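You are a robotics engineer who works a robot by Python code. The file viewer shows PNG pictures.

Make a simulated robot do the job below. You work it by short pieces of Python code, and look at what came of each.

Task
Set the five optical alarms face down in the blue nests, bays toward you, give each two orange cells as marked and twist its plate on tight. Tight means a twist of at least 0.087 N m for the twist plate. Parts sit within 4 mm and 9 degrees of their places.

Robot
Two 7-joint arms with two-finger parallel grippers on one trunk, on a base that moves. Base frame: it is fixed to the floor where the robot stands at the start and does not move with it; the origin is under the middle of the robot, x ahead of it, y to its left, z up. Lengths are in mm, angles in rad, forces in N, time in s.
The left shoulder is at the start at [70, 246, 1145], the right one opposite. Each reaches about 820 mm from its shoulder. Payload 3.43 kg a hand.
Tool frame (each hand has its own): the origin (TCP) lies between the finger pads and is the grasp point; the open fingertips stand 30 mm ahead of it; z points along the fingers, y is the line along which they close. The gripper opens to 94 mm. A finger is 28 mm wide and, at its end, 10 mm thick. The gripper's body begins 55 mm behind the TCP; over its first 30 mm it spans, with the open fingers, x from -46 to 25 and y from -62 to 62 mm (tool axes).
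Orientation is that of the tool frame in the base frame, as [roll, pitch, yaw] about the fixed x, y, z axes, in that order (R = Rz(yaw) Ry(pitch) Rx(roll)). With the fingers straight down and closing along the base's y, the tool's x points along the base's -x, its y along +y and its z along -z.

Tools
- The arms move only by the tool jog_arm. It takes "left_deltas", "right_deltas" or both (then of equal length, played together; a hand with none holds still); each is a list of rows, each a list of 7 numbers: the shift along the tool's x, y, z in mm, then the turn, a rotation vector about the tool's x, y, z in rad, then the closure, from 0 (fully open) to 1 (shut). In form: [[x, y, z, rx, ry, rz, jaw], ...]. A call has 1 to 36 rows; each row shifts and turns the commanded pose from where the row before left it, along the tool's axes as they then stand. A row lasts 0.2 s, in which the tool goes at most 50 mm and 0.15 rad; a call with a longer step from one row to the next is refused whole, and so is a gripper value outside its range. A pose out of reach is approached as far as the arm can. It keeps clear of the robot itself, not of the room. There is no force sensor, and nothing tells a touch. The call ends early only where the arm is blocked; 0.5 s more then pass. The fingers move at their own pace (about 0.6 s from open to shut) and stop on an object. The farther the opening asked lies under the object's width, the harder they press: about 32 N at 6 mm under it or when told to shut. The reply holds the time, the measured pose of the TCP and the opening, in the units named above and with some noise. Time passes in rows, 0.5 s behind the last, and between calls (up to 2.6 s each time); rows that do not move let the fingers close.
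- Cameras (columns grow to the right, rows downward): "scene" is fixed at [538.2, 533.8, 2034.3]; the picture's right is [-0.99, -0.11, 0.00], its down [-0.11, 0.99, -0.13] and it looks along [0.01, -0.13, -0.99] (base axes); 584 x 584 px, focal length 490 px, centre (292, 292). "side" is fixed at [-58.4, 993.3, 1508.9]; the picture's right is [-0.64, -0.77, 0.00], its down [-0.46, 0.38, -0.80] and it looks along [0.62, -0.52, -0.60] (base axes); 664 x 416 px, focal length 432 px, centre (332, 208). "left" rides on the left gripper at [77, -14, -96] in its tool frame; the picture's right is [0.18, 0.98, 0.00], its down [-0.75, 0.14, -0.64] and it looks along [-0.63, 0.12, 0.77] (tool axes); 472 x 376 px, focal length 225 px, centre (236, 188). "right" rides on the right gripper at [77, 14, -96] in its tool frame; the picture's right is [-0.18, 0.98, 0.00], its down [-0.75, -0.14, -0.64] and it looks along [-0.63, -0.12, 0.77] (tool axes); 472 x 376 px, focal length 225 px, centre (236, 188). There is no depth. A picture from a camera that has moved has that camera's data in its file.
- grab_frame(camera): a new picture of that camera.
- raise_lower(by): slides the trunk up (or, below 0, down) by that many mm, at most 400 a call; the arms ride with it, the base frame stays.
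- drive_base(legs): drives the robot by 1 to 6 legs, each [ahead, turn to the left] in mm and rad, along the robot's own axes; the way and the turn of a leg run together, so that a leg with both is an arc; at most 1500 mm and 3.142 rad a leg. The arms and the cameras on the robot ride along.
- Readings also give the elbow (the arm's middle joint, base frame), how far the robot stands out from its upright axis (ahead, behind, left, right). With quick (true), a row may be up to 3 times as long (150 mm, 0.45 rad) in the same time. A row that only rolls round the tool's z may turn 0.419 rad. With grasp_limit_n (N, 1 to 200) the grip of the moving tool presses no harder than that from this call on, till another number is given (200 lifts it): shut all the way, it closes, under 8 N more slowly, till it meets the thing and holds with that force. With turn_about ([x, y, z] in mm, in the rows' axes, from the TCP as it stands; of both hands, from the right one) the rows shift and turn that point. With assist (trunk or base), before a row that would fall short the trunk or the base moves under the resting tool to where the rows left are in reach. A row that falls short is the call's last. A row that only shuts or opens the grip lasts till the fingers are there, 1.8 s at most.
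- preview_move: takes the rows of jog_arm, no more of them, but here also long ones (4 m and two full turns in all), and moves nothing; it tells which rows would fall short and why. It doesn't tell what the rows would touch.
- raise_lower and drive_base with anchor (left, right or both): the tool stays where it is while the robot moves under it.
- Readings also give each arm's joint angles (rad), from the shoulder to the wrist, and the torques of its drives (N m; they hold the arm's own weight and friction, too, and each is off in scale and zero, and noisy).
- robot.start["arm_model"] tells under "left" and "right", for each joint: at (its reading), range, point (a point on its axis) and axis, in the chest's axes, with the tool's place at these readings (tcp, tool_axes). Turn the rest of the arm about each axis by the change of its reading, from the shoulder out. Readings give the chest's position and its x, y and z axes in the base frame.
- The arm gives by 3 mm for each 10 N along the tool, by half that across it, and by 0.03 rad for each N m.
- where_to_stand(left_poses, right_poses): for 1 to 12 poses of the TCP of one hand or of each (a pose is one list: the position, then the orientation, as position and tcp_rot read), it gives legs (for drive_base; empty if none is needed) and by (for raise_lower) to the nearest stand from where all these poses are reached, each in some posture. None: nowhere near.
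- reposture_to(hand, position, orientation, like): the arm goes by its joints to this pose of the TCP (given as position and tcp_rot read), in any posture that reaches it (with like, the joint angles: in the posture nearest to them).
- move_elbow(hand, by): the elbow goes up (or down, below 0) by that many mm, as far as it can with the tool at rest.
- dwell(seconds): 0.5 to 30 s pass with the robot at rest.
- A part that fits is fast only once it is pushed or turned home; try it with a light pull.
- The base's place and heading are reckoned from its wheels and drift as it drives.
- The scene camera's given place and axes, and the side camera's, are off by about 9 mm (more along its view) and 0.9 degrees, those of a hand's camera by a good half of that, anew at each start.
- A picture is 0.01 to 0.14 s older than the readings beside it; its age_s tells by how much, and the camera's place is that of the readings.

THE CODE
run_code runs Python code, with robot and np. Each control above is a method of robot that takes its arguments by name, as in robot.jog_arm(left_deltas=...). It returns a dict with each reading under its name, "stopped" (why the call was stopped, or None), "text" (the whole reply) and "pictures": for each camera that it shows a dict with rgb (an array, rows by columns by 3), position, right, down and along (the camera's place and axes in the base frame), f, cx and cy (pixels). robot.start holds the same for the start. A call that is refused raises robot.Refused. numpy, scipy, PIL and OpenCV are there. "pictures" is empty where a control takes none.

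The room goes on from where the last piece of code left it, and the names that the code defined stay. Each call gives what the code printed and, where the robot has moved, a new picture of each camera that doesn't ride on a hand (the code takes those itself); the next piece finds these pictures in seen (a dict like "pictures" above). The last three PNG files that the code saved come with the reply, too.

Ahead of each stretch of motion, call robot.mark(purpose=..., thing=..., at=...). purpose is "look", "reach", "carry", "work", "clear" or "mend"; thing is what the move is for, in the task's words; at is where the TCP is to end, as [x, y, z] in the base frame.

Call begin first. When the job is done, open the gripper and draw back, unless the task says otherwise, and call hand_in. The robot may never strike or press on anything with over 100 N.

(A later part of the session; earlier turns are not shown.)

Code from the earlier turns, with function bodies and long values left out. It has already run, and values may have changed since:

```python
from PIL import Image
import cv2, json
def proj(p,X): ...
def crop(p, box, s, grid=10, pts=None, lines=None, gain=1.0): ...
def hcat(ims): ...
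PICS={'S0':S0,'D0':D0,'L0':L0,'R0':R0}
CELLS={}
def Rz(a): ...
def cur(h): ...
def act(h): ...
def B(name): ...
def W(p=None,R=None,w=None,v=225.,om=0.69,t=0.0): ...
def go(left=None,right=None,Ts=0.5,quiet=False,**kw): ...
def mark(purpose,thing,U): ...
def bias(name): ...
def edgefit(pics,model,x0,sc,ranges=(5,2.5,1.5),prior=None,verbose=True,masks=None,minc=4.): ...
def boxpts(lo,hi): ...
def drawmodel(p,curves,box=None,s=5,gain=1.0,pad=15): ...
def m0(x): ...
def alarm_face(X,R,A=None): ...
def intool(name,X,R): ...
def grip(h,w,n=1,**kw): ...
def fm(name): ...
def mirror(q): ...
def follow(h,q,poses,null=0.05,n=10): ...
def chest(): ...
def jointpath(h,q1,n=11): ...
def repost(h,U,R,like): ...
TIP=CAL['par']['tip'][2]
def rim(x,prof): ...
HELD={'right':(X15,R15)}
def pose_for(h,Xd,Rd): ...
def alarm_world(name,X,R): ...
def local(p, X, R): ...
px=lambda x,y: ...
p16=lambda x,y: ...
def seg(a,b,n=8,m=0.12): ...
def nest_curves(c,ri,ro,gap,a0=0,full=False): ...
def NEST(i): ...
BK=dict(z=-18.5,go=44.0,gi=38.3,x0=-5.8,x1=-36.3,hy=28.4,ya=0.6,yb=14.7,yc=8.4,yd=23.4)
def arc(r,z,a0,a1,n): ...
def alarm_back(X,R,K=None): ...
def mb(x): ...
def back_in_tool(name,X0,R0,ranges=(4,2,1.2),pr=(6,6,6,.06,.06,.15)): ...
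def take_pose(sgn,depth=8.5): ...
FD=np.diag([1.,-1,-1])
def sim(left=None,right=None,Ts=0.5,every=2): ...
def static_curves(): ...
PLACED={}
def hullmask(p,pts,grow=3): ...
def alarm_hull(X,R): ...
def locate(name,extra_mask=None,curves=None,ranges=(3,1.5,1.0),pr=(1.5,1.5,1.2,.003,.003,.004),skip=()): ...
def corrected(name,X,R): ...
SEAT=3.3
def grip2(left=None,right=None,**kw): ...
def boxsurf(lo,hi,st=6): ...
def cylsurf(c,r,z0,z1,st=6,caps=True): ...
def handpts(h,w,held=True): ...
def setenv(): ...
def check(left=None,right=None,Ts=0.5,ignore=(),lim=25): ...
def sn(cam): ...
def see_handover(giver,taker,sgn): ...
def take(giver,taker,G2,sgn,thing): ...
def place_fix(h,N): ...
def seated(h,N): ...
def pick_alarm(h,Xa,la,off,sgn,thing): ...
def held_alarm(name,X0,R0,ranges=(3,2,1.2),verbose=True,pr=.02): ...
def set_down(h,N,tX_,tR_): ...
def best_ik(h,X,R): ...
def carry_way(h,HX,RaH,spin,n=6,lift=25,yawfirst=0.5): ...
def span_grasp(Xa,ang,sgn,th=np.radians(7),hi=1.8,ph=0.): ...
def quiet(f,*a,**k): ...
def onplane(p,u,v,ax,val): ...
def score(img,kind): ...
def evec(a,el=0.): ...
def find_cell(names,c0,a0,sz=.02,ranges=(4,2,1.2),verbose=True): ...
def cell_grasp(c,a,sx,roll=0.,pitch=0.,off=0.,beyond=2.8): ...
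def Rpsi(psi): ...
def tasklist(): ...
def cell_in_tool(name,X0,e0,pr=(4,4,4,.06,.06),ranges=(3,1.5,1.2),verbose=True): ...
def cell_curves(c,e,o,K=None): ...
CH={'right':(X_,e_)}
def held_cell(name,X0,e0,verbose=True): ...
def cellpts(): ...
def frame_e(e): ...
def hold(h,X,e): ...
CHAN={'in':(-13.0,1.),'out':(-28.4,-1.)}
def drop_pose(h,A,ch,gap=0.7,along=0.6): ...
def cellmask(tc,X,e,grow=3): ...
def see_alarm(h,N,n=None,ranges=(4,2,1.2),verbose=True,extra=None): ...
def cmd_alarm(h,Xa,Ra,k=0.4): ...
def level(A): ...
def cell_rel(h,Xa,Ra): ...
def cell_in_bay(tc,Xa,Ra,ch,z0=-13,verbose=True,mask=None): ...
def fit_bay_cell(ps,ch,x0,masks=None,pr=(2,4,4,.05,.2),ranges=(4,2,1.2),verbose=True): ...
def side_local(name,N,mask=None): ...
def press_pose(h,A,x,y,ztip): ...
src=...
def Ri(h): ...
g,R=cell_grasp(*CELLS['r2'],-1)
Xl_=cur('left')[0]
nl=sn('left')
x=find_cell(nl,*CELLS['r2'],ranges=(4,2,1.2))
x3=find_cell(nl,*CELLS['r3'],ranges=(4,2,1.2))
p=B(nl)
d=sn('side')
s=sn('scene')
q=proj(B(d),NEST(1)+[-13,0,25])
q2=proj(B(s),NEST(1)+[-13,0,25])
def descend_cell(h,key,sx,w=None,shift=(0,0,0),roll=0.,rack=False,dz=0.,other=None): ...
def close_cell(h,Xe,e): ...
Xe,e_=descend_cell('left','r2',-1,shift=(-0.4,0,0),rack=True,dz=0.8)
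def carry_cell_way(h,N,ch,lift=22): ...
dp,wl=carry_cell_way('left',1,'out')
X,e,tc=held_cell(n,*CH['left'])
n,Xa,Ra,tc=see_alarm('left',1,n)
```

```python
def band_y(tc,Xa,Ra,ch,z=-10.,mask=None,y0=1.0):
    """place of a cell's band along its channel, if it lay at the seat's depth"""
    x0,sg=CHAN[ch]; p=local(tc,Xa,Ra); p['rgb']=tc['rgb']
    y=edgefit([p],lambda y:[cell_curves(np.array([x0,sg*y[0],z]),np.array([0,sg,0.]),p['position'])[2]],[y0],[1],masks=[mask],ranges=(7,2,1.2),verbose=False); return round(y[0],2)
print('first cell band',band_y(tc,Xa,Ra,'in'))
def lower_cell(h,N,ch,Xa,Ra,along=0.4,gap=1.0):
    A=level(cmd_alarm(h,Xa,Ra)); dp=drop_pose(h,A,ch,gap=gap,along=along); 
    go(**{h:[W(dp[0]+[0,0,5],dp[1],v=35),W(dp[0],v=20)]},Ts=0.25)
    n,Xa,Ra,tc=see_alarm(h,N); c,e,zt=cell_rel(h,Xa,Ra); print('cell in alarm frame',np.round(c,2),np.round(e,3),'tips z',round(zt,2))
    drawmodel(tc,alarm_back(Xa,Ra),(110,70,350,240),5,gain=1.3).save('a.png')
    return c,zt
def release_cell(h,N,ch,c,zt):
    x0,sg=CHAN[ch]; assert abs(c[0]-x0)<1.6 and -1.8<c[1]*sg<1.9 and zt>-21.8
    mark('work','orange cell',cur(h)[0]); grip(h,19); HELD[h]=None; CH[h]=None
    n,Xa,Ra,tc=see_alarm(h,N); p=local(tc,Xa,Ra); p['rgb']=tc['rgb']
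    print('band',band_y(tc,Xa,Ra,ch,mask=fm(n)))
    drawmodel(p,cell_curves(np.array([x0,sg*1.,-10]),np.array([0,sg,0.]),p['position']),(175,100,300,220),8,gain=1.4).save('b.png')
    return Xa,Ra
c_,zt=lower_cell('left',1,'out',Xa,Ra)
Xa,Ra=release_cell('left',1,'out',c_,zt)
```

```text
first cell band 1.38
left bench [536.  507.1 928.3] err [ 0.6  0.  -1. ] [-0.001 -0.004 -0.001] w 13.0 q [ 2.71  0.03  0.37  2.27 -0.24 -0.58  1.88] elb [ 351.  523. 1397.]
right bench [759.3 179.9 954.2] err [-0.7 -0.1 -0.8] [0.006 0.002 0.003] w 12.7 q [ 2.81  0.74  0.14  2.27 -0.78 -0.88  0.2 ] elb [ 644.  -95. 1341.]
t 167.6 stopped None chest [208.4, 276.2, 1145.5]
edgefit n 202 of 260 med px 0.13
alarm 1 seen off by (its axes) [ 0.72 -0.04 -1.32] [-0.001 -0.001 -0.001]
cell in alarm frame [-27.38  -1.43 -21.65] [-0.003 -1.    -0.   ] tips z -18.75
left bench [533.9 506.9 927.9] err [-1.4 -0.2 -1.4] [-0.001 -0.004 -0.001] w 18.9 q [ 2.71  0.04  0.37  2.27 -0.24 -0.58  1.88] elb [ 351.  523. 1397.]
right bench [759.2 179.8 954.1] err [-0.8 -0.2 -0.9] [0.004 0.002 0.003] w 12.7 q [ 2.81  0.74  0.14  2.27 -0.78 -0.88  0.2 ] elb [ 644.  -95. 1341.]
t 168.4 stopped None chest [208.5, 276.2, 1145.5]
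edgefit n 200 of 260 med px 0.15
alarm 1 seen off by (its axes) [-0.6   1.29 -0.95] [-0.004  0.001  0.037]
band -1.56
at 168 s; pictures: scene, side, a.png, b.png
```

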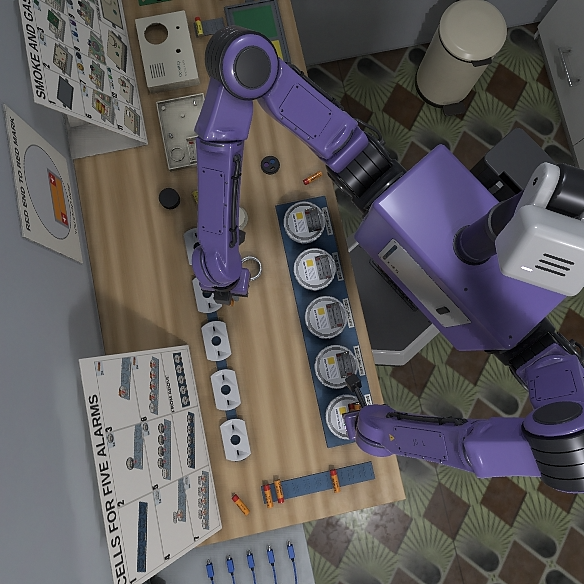

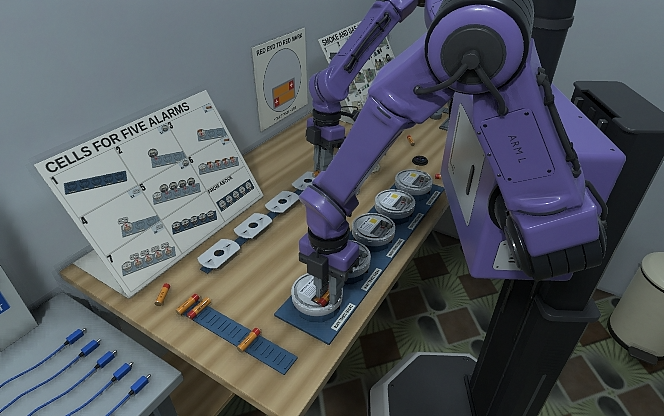

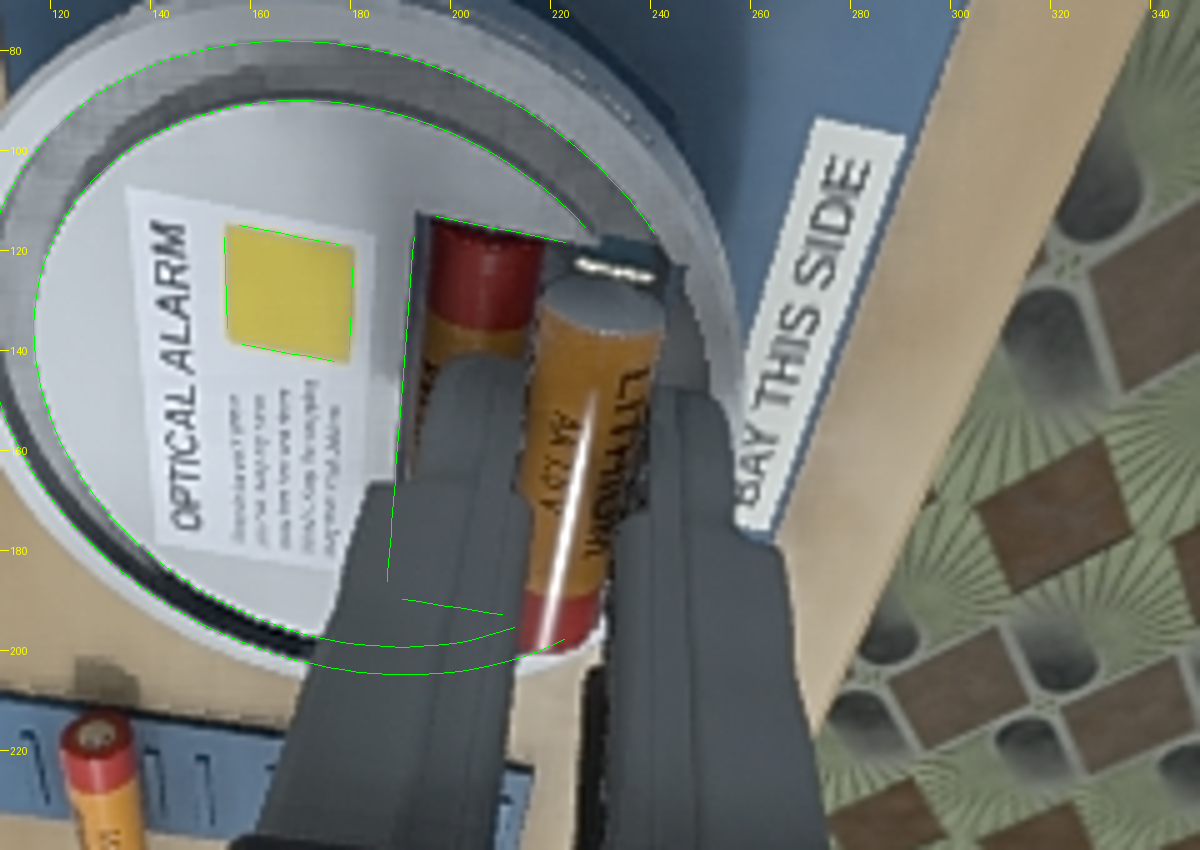

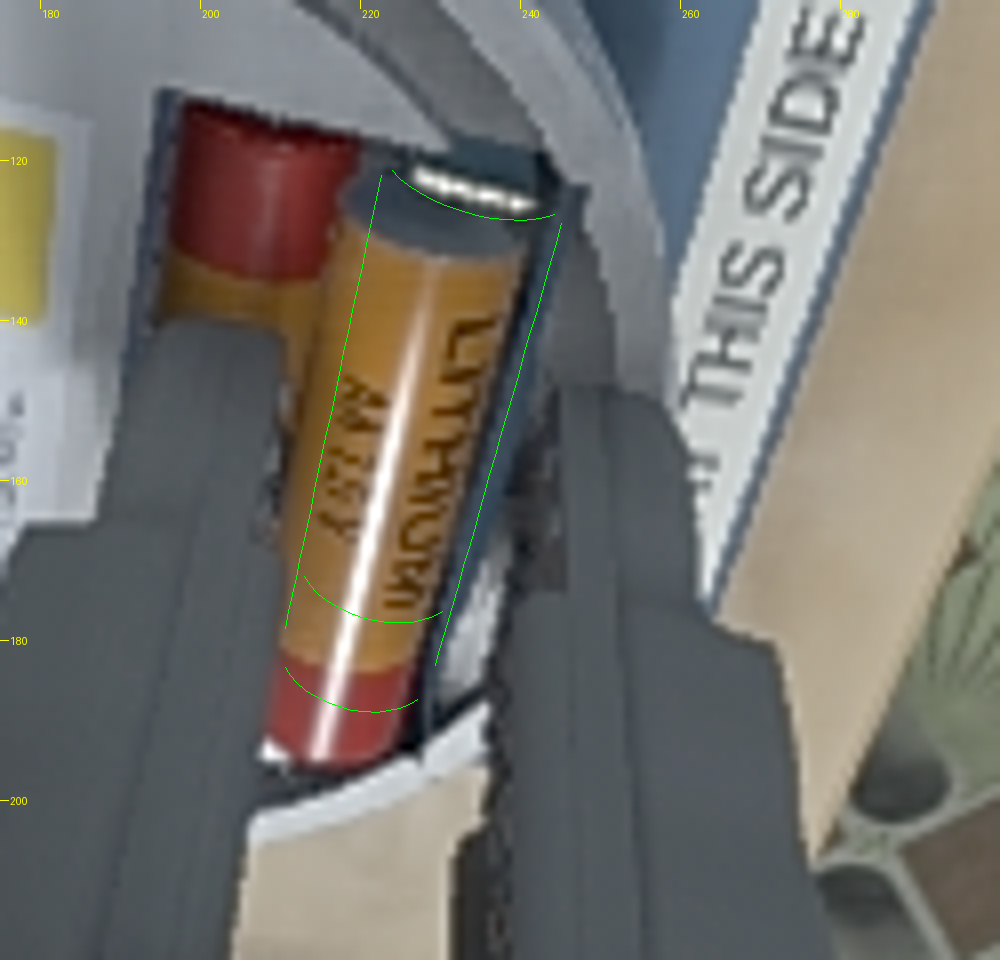

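```python
n=[k for k in PICS if k[0]=='L'][-1]; n,Xa,Ra,tc=see_alarm('left',1,n)
p=local(tc,Xa,Ra); p['rgb']=tc['rgb']; d=sn('side')
m=np.zeros((416,664),np.uint8); cv2.fillPoly(m,[np.array([[310,260],[310,297],[322,300],[340,310],[345,288],[345,260]])],1)
ps_=side_local(d,1,m>0)
ims=[]
for z0 in(-13,-17):
    c_,e_=fit_bay_cell([p],'out',[-26.5,-1.5-(z0+17)*.6,z0,0,-.05],[fm(n)],pr=(2,4,.1,.05,.05)); print(np.round(c_,2),np.round(e_,3),'ends',np.round(c_+25*e_,1),np.round(c_-24.7*e_,1))
    ims.append(crop(ps_,(300,274,345,314),13,10,gain=1.3,lines=[proj(ps_,cv[0]) for cv in cell_curves(c_,e_,ps_['position'])]+[(proj(ps_,cv[0]),(255,0,255)) for cv in alarm_back(np.zeros(3),np.eye(3))[2:5]]))
ims.append(crop(ps_,(300,274,345,314),13,10,gain=1.3))
hcat(ims).save('a.png')
drawmodel(p,alarm_back(np.zeros(3),np.eye(3))+cell_curves(c_,e_,p['position']),(110,70,290,240),6,gain=1.3).save('b.png')
```

```text
edgefit n 200 of 260 med px 0.15
alarm 1 seen off by (its axes) [-0.6   1.29 -0.95] [-0.004  0.001  0.037]
edgefit n 113 of 260 med px 0.19
[ 0.4   0.38 -0.02]
edgefit n 65 of 90 med px 0.1
[-26.04  -4.62 -13.  ] [ 0.002 -0.998 -0.06 ] ends [-26.  -29.6 -14.5] [-26.1  20.  -11.5]
edgefit n 65 of 90 med px 0.16
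[-25.56  -2.26 -16.99] [ 0.    -0.999 -0.038] ends [-25.5 -27.2 -17.9] [-25.6  22.4 -16. ]
at 168 s; pictures: a.png, b.png
```

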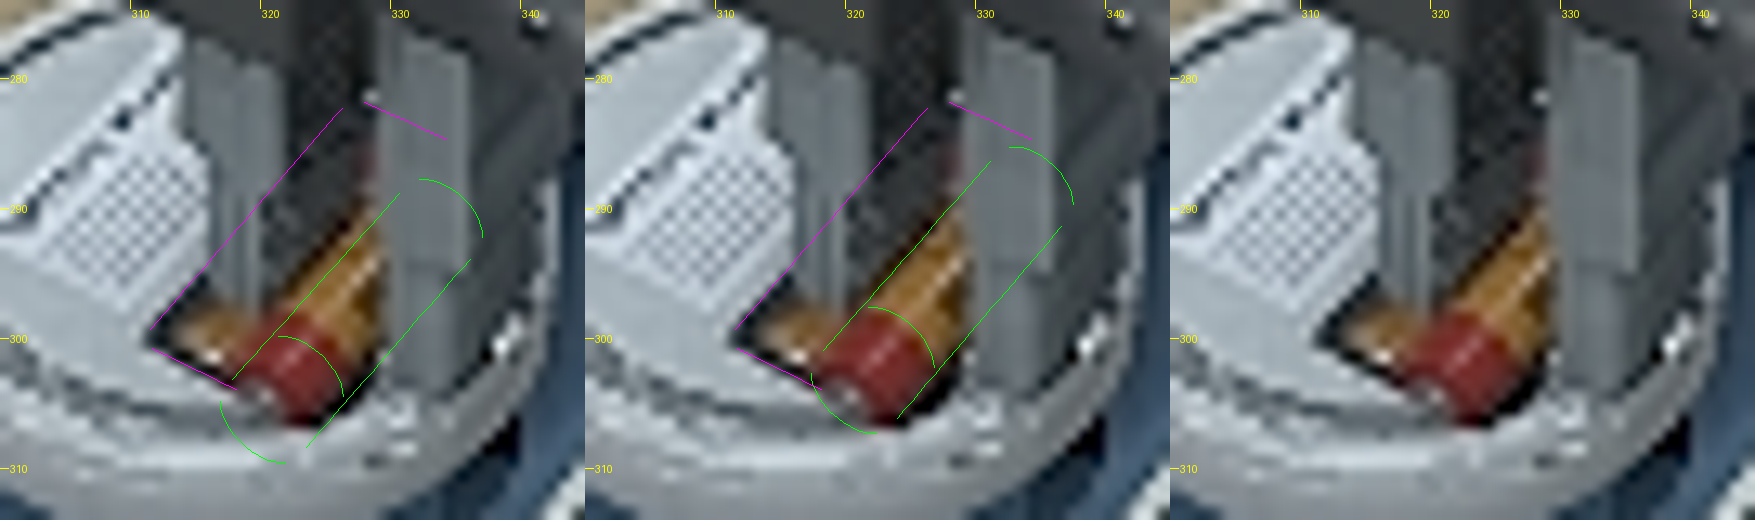

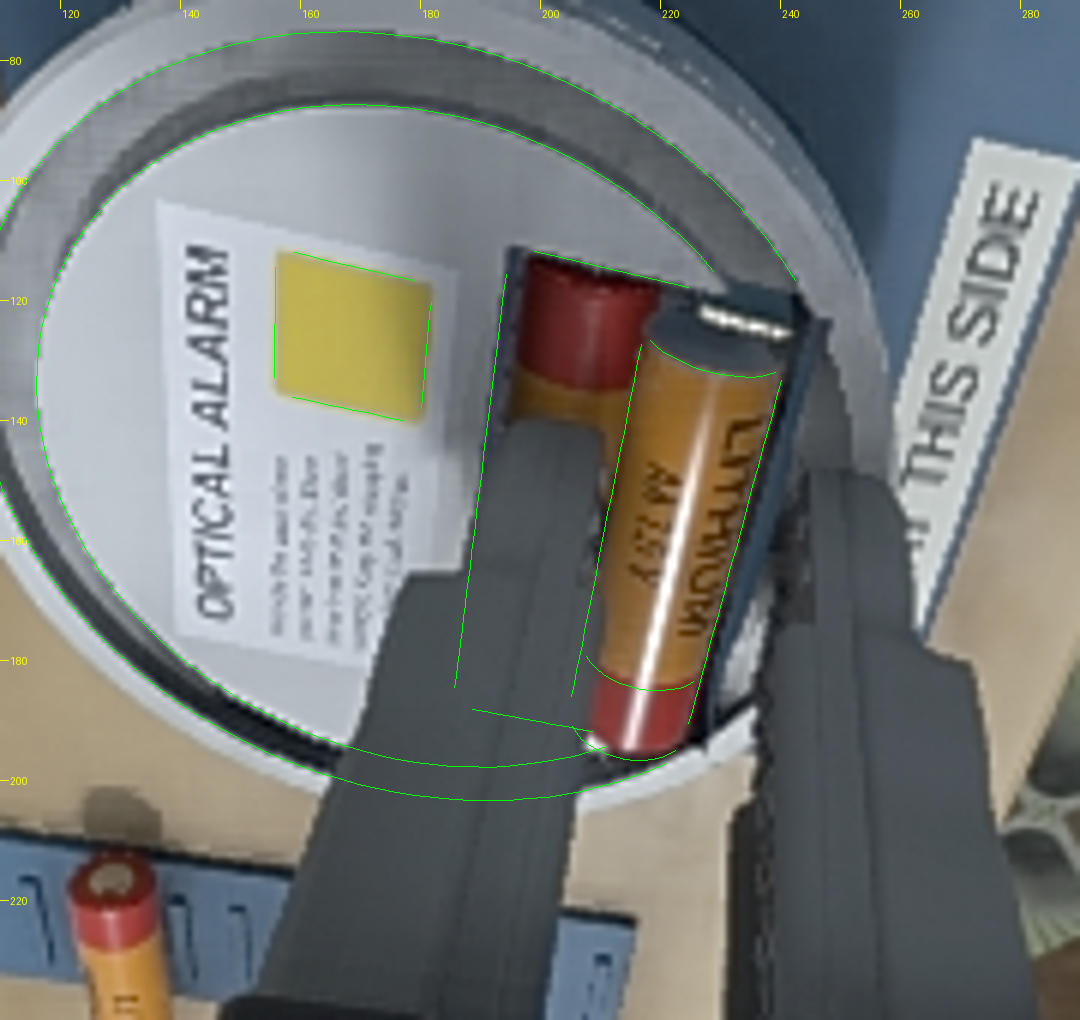

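```python
def press_cell(h,N,ch,Xa,Ra,lift=9.,draw=0.,y=0.,over=4.5):
    x0,sg=CHAN[ch]; xp=-17.0 if ch=='in' else -24.3; A=level(cmd_alarm(h,Xa,Ra,0.4))
    up_=press_pose(h,A,xp,sg*y,BK['z']-lift); t_=press_pose(h,A,xp,sg*y,BK['z']-lift+3); dn_=press_pose(h,A,xp,sg*(y-draw),BK['z']+over)
    mark('work','orange cell',dn_[0]); X0=cur(h)[0]
    go(**{h:[W(np.r_[X0[:2],up_[0][2]-1],v=35),W(*up_,0,t=0.35),W(t_[0],v=22),W(dn_[0],v=20)]},Ts=0.2)
    n,Xa,Ra,tc=see_alarm(h,N); t=Ra.T@(np.array([0,0,TIP])-Xa); print('tips in alarm frame',np.round(t,2))
    crop(tc,(150,90,320,220),7,10,gain=1.4).save('b.png')
    return Xa,Ra,t
Xa,Ra,t_=press_cell('left',1,'out',Xa,Ra,lift=9.5,draw=2.5,y=1)
d=sn('side'); crop(PICS[d],(285,265,355,320),14,10,gain=1.3).save('a.png')
```

```text
left bench [538.5 504.5 925.8] err [0.9 0.2 2.1] [ 0.002 -0.005 -0.002] w 0.0 q [ 2.7   0.03  0.38  2.26 -0.25 -0.58  1.85] elb [ 354.  523. 1393.]
right bench [758.6 179.7 954.5] err [-1.4 -0.3 -0.5] [0.006 0.002 0.003] w 12.7 q [ 2.81  0.74  0.14  2.27 -0.78 -0.88  0.2 ] elb [ 644.  -95. 1341.]
t 170.3 stopped None chest [207.8, 275.6, 1145.7]
edgefit n 208 of 260 med px 0.11
alarm 1 seen off by (its axes) [ 0.66  0.98 -0.9 ] [-0.003 -0.001  0.012]
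tips in alarm frame [-24.56   1.12 -17.16]
at 170 s; pictures: scene, side, b.png, a.png
```

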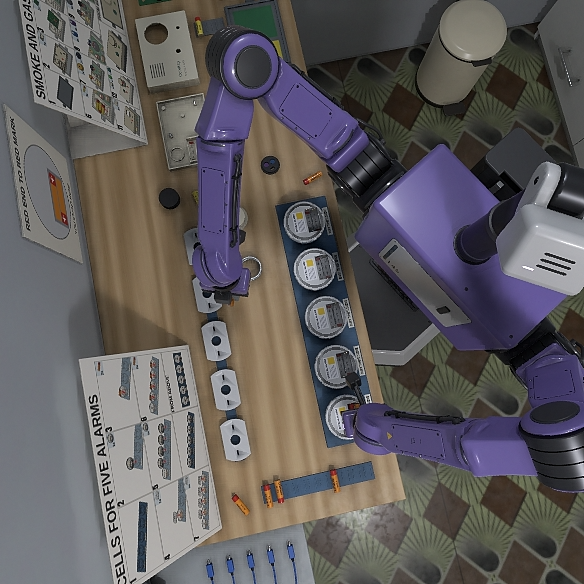

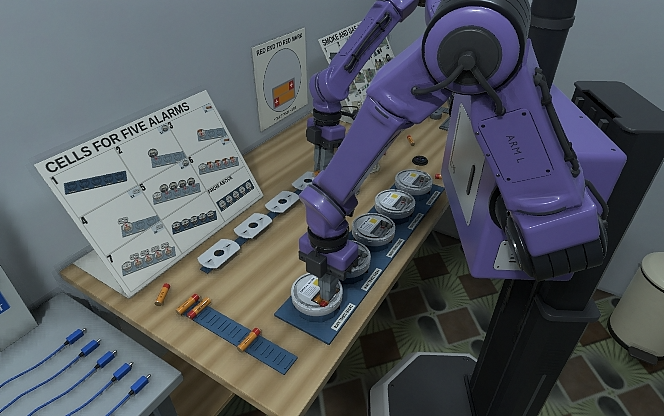

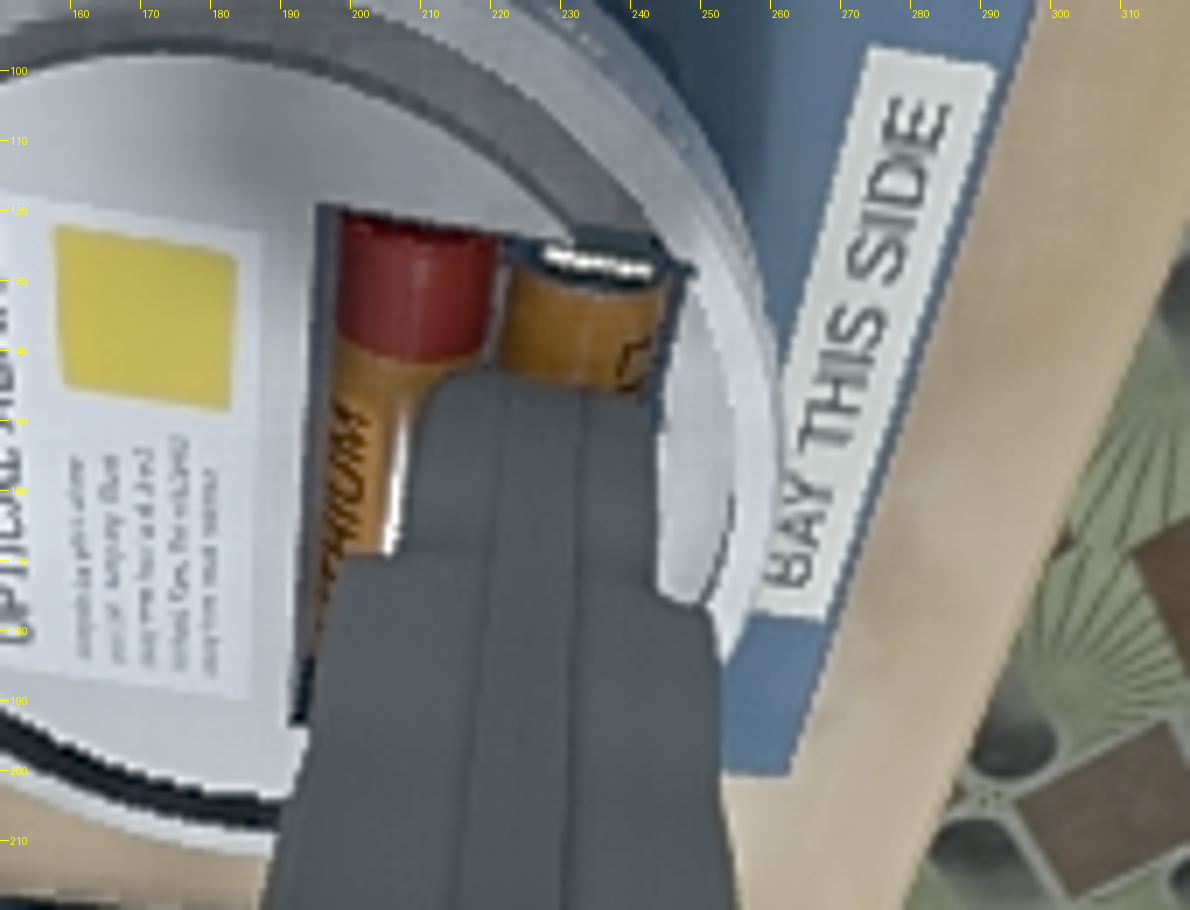

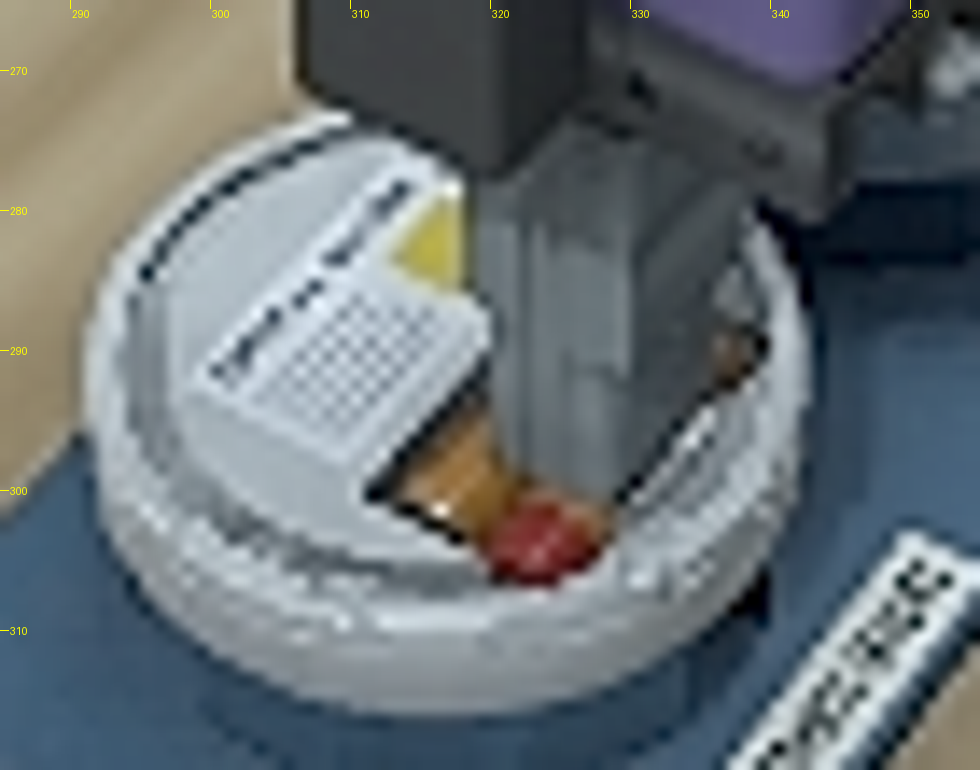

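```python
PLACED[1]=(NEST(1)+[1.3,-0.8,SEAT],FD@Rz(0.012))
def reach_cell_way(h,key,sx,w,roll=0.,ztop=943,pre=20):
    g,R=cell_grasp(*CELLS[key],sx,roll); X0=cur(h)[0]; d=(g-X0)*[1,1,0]; L=np.linalg.norm(d); d/=L
    return g,[W(np.r_[X0[:2],ztop],v=60),W(np.r_[(g-d*45)[:2],ztop],R,w,v=200),W(g+[0,0,pre],v=120)]
def fetch(h,key,sx,w,rack=False,shift=(0,0,0),dz=0.8,roll=0.):
    g,ws=reach_cell_way(h,key,sx,w,roll); check(**{h:ws}); mark('reach','orange cell',g); go(**{h:ws},Ts=0.4,quiet=True)
    Xe,e_=descend_cell(h,key,sx,shift=shift,rack=rack,dz=dz,roll=roll); close_cell(h,Xe,np.array([sx*1.,0,0]))
def bring(h,N,ch):
    dp,ws=carry_cell_way(h,N,ch); check(**{h:ws},lim=12); mark('carry','orange cell',dp[0]); go(**{h:ws},Ts=0.4)
    n=sn(h); X,e,tc=held_cell(n,*CH[h]); print('slip',np.round(X-CH[h][0],2))
    n,Xa,Ra,tc=see_alarm(h,N,n); drawmodel(tc,alarm_back(Xa,Ra)+cell_curves(*CH[h],tc['position']),(110,70,350,240),5,gain=1.3).save('a.png')
    return Xa,Ra
fetch('left','r3',1,21,rack=True)
Xa,Ra=bring('left',2,'in')
d=sn('side'); s=sn('scene'); q=proj(B(d),NEST(1)+[-13,0,25]); q2=proj(B(s),NEST(1)+[-13,0,25]); hcat([crop(PICS[d],(q[0]-35,q[1]-35,q[0]+35,q[1]+35),12,10,gain=1.3),crop(PICS[s],(q2[0]-35,q2[1]-35,q2[0]+35,q2[1]+35),12,10,gain=1.3)]).save('c.png')
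```

```text
rows 10 
  l-nest1: 0:21 
  l-placed1: 0:1 1:5 2:12 3:16 4:16
edgefit n 92 of 90 med px 0.13
found [ 1.2 -0.1 -0. ] -90.2 move [  0.1  -0.3 -19.2]
left bench [618.  643.2 886.5] err [-0.8 -0.1 -1. ] [ 0.004 -0.002  0.001] w 21.2 q [ 2.34  0.19  0.22  1.76 -0.29 -0.77  1.68] elb [ 393.  605. 1326.]
right bench [758.9 180.5 953.3] err [-1.1  0.6 -1.7] [0.004 0.002 0.003] w 12.7 q [ 2.81  0.74  0.14  2.27 -0.78 -0.88  0.2 ] elb [ 644.  -95. 1341.]
t 174.2 stopped None chest [207.0, 276.7, 1146.6]
edgefit n 86 of 90 med px 0.2
cell in tool [-0.84 -0.52 26.86] [ 1.     0.007 -0.004]
left bench [618.3 642.8 886.3] err [-0.5 -0.5 -1.2] [ 0.004 -0.002  0.001] w 13.2 q [ 2.34  0.19  0.22  1.76 -0.29 -0.77  1.68] elb [ 393.  605. 1326.]
right bench [759.  180.3 953.2] err [-1.   0.3 -1.8] [0.004 0.002 0.003] w 12.7 q [ 2.81  0.74  0.14  2.27 -0.78 -0.88  0.2 ] elb [ 644.  -95. 1341.]
t 174.8 stopped None chest [207.2, 276.6, 1146.5]
edgefit n 51 of 50 med px 0.15
held [-1.63  0.41 26.87] [ 1.     0.    -0.001]
rows 13 
  l-table: 0:5 
  l-placed2: 11:10 12:9
left bench [548.8 389.3 938.6] err [-2.   0.1 -1.3] [ 0.003 -0.001  0.001] w 13.2 q [ 2.77 -0.17  0.7   2.21 -0.07 -0.63  2.12] elb [ 362.  458. 1399.]
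right bench [759.  180.1 953.2] err [-1.   0.1 -1.8] [0.006 0.002 0.003] w 12.7 q [ 2.81  0.74  0.14  2.27 -0.78 -0.88  0.2 ] elb [ 644.  -95. 1341.]
t 177.8 stopped None chest [207.3, 276.3, 1146.7]
edgefit n 50 of 50 med px 0.18
slip [-0.04 -0.15  0.02]
edgefit n 172 of 260 med px 0.13
alarm 2 seen off by (its axes) [-0.34  1.34 -1.03] [-0.002 -0.001 -0.004]
at 178 s; pictures: scene, side, b.png, a.png, c.png
```

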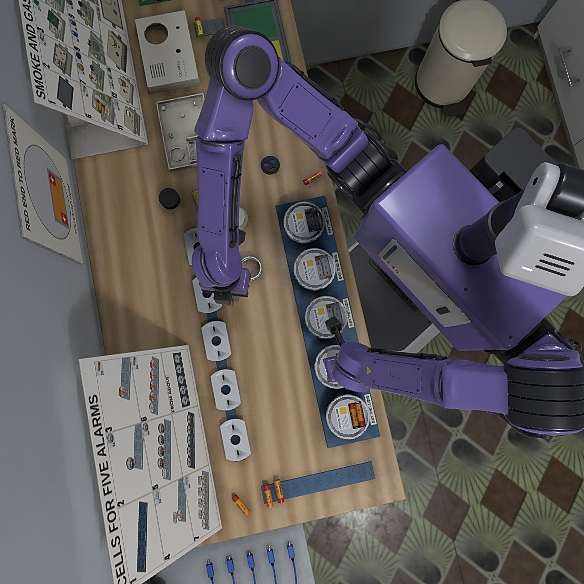

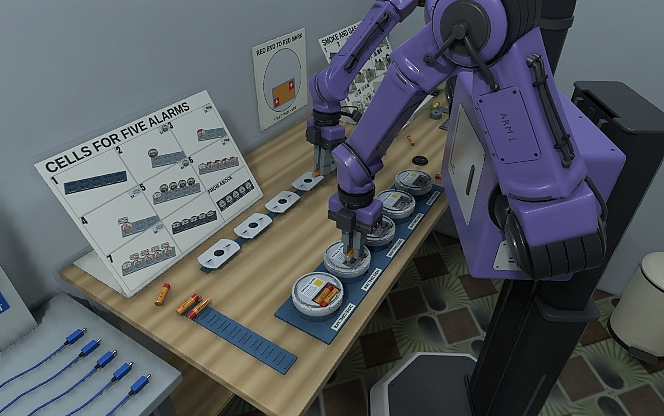

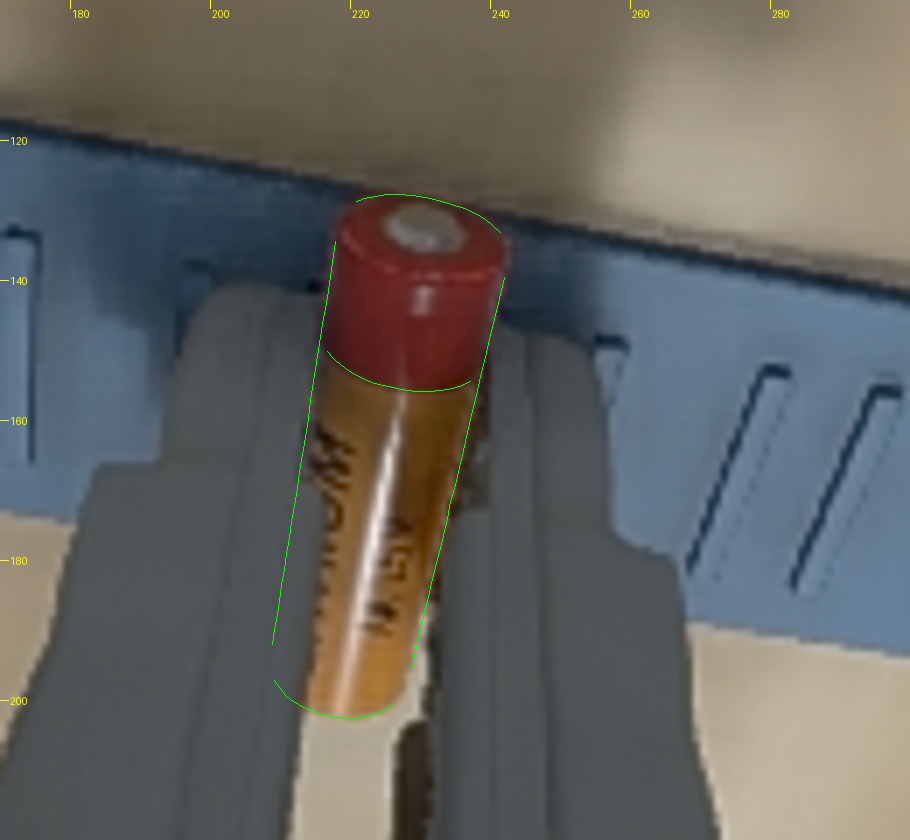

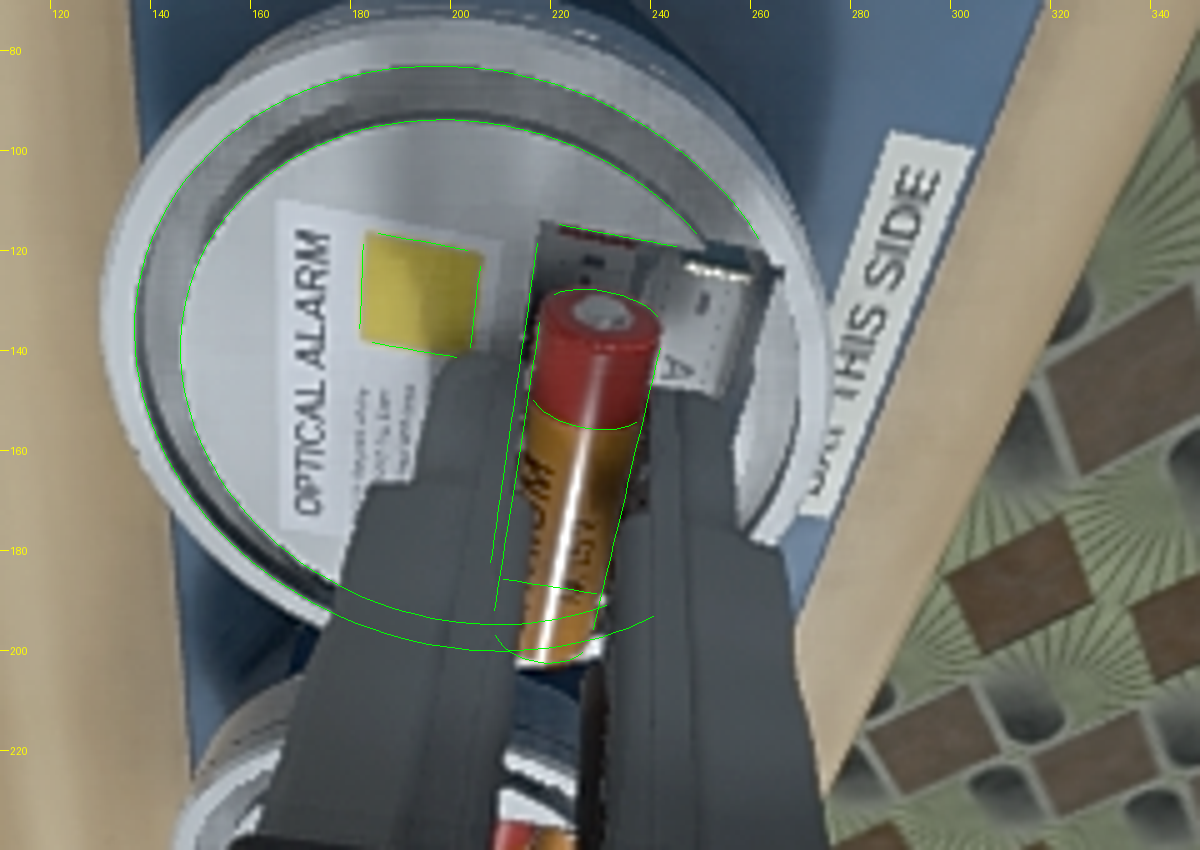

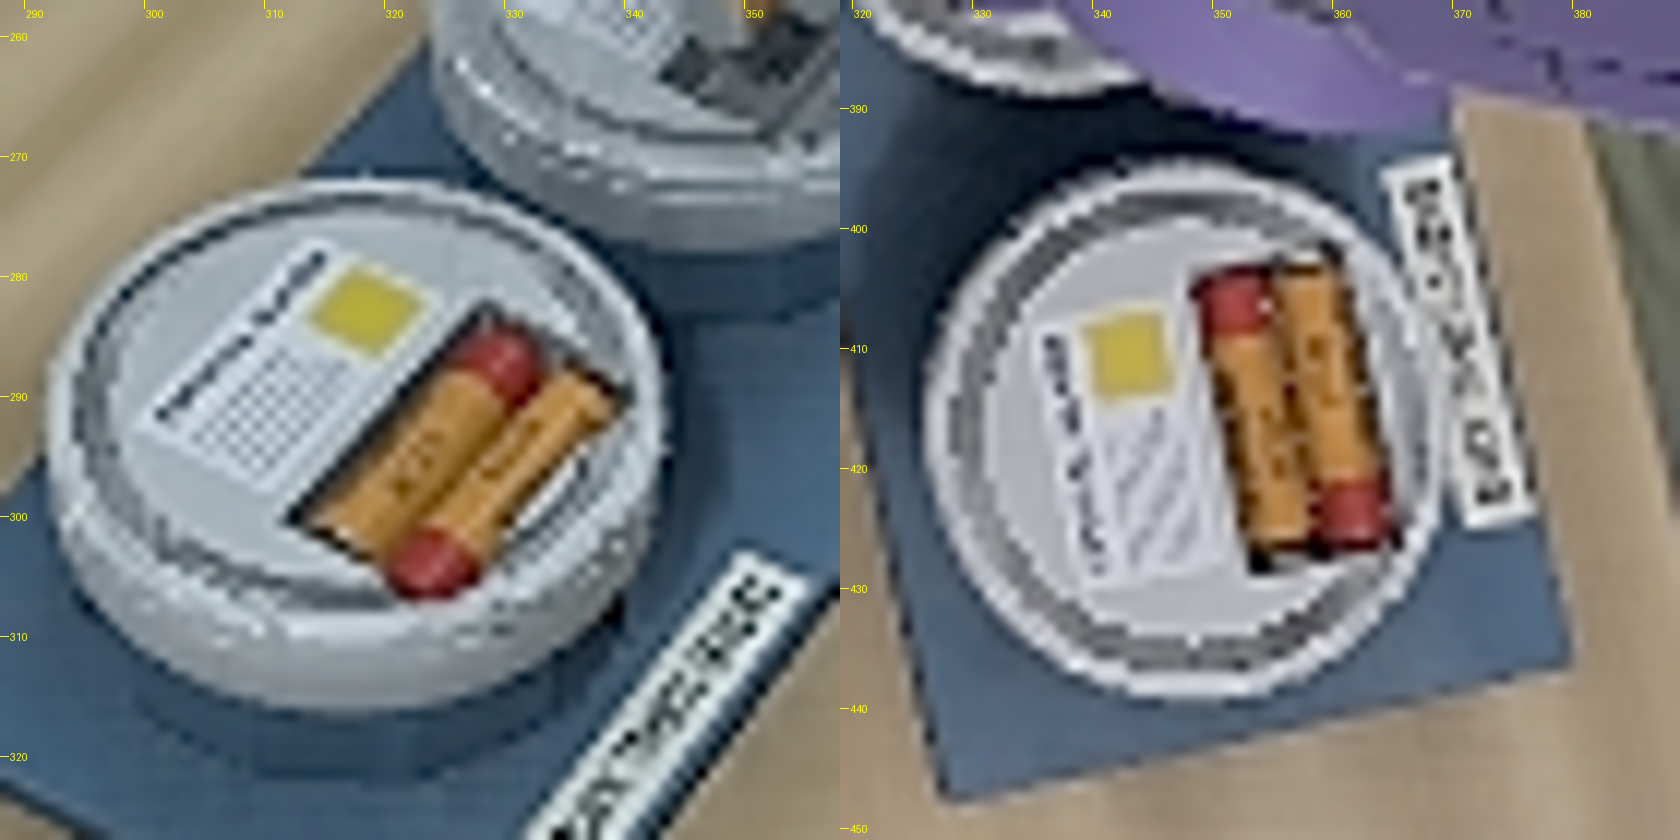

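```python
c_,zt=lower_cell('left',2,'in',Xa,Ra,along=-0.3,gap=1.8)
Xa,Ra=release_cell('left',2,'in',c_,zt)
```

```text
left bench [548.9 388.9 929. ] err [-1.9 -0.4 -1.3] [ 0.003 -0.002  0.001] w 13.2 q [ 2.72 -0.16  0.7   2.21 -0.14 -0.61  2.18] elb [ 371.  463. 1393.]
right bench [759.1 180.3 953. ] err [-0.9  0.3 -2. ] [0.004 0.002 0.003] w 12.7 q [ 2.81  0.74  0.14  2.27 -0.78 -0.88  0.2 ] elb [ 644.  -93. 1338.]
t 178.9 stopped None chest [207.3, 276.7, 1145.9]
edgefit n 162 of 260 med px 0.11
alarm 2 seen off by (its axes) [-0.57  0.85 -0.8 ] [-0.002  0.    -0.003]
cell in alarm frame [-13.23   0.24 -22.01] [-0.     1.     0.004] tips z -19.71
left bench [549.  388.4 929. ] err [-1.9 -0.9 -1.3] [ 0.003 -0.001  0.001] w 19.2 q [ 2.72 -0.16  0.7   2.21 -0.14 -0.61  2.18] elb [ 373.  462. 1396.]
right bench [759.1 180.2 953.1] err [-0.9  0.2 -1.9] [0.006 0.002 0.003] w 12.7 q [ 2.81  0.74  0.14  2.27 -0.78 -0.88  0.2 ] elb [ 644.  -93. 1338.]
t 179.5 stopped None chest [207.3, 276.4, 1145.9]
edgefit n 188 of 260 med px 0.12
alarm 2 seen off by (its axes) [-0.57  0.82 -0.71] [-0.003  0.    -0.003]
band -3.15
at 180 s; pictures: scene, side, a.png, b.png
```

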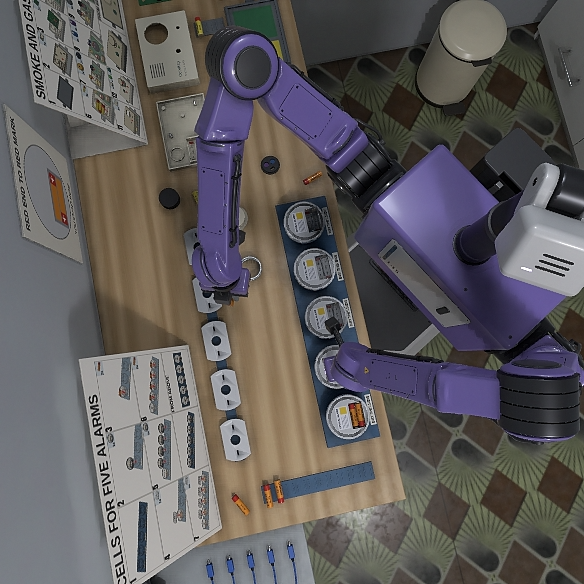

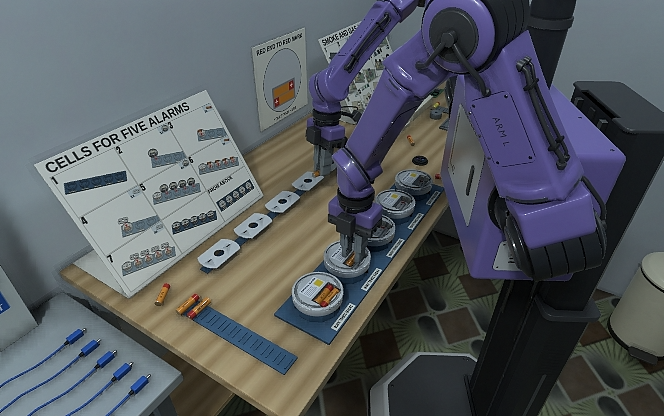

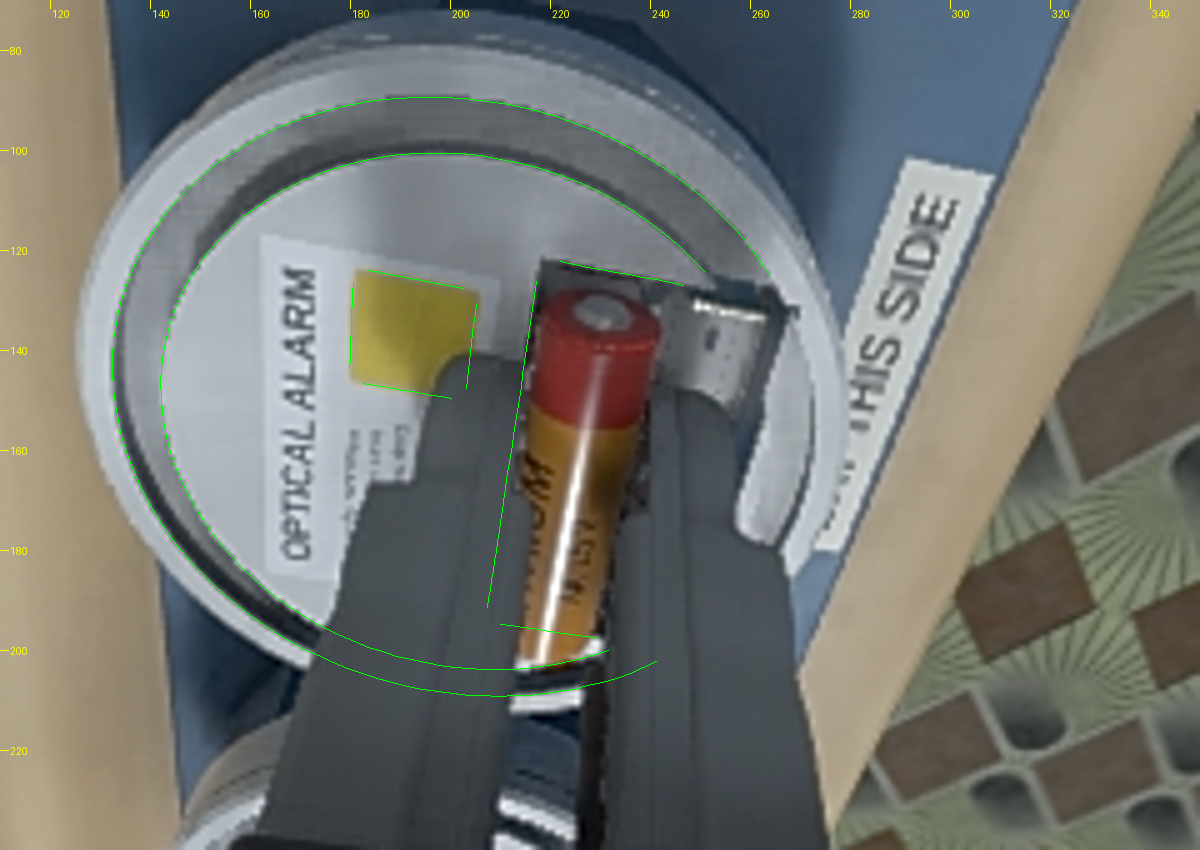

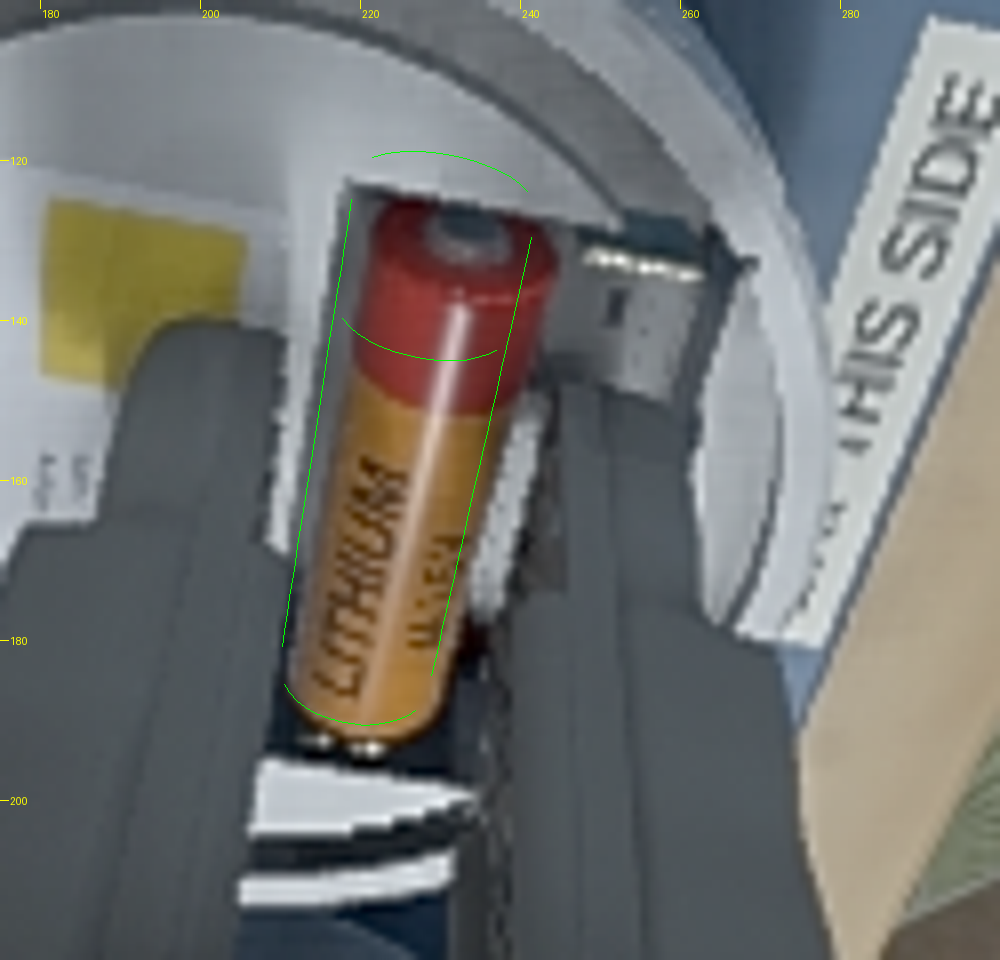

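```python
PLACED[2]=(NEST(2)+[0.8,-0.3,SEAT],FD)
Xa,Ra,t_=press_cell('left',2,'in',Xa,Ra,lift=8.5,draw=1.0,y=3); assert t_[2]>-18
Image.open('b.png').save('c.png')
g,ws=reach_cell_way('left','r4',-1,17); check(ws); mark('reach','orange cell',g); go(ws,Ts=0.4,quiet=True)
Xe,e_=descend_cell('left','r4',-1,shift=(-0.5,0,0),rack=True,dz=0.6)
```

```text
left bench [544.1 387.7 926.2] err [-1.8 -1.6  2.2] [ 0.003 -0.005 -0.002] w 0.1 q [ 2.73 -0.17  0.7   2.23 -0.14 -0.59  2.17] elb [ 369.  459. 1396.]
right bench [759.8 179.9 953.9] err [-0.2 -0.1 -1.1] [0.006 0.002 0.003] w 12.7 q [ 2.81  0.74  0.14  2.27 -0.78 -0.88  0.2 ] elb [ 645.  -95. 1341.]
t 181.3 stopped None chest [207.5, 276.0, 1144.3]
edgefit n 195 of 260 med px 0.12
alarm 2 seen off by (its axes) [ 0.33 -0.37 -1.16] [-0.003 -0.001  0.002]
tips in alarm frame [-18.01   3.46 -16.68]
rows 14 
  l-nest2: 0:21 
  l-placed2: 0:1 1:6 2:13 3:16 4:16 
  l-placed1: 4:16 5:16 6:24
edgefit n 69 of 90 med px 0.2
found [-0.   0.2 -0. ] 89.6 move [ -0.5   1.4 -19.4]
left bench [747.3 638.2 885.8] err [-1.2 -1.2 -1.5] [0.004 0.004 0.002] w 16.0 q [ 2.01  0.03  0.37  1.11 -0.11 -1.14  1.75] elb [ 463.  588. 1242.]
right bench [759.6 180.1 954.2] err [-0.4  0.1 -0.8] [0.004 0.002 0.003] w 12.7 q [ 2.81  0.74  0.14  2.27 -0.78 -0.88  0.2 ] elb [ 645.  -95. 1341.]
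t 185.6 stopped None chest [208.6, 275.6, 1144.1]
edgefit n 48 of 90 med px 0.23
cell in tool [-0.   -0.53 25.6 ] [-1.    -0.004  0.004]
at 186 s; pictures: scene, side, b.png, c.png, a.png
```

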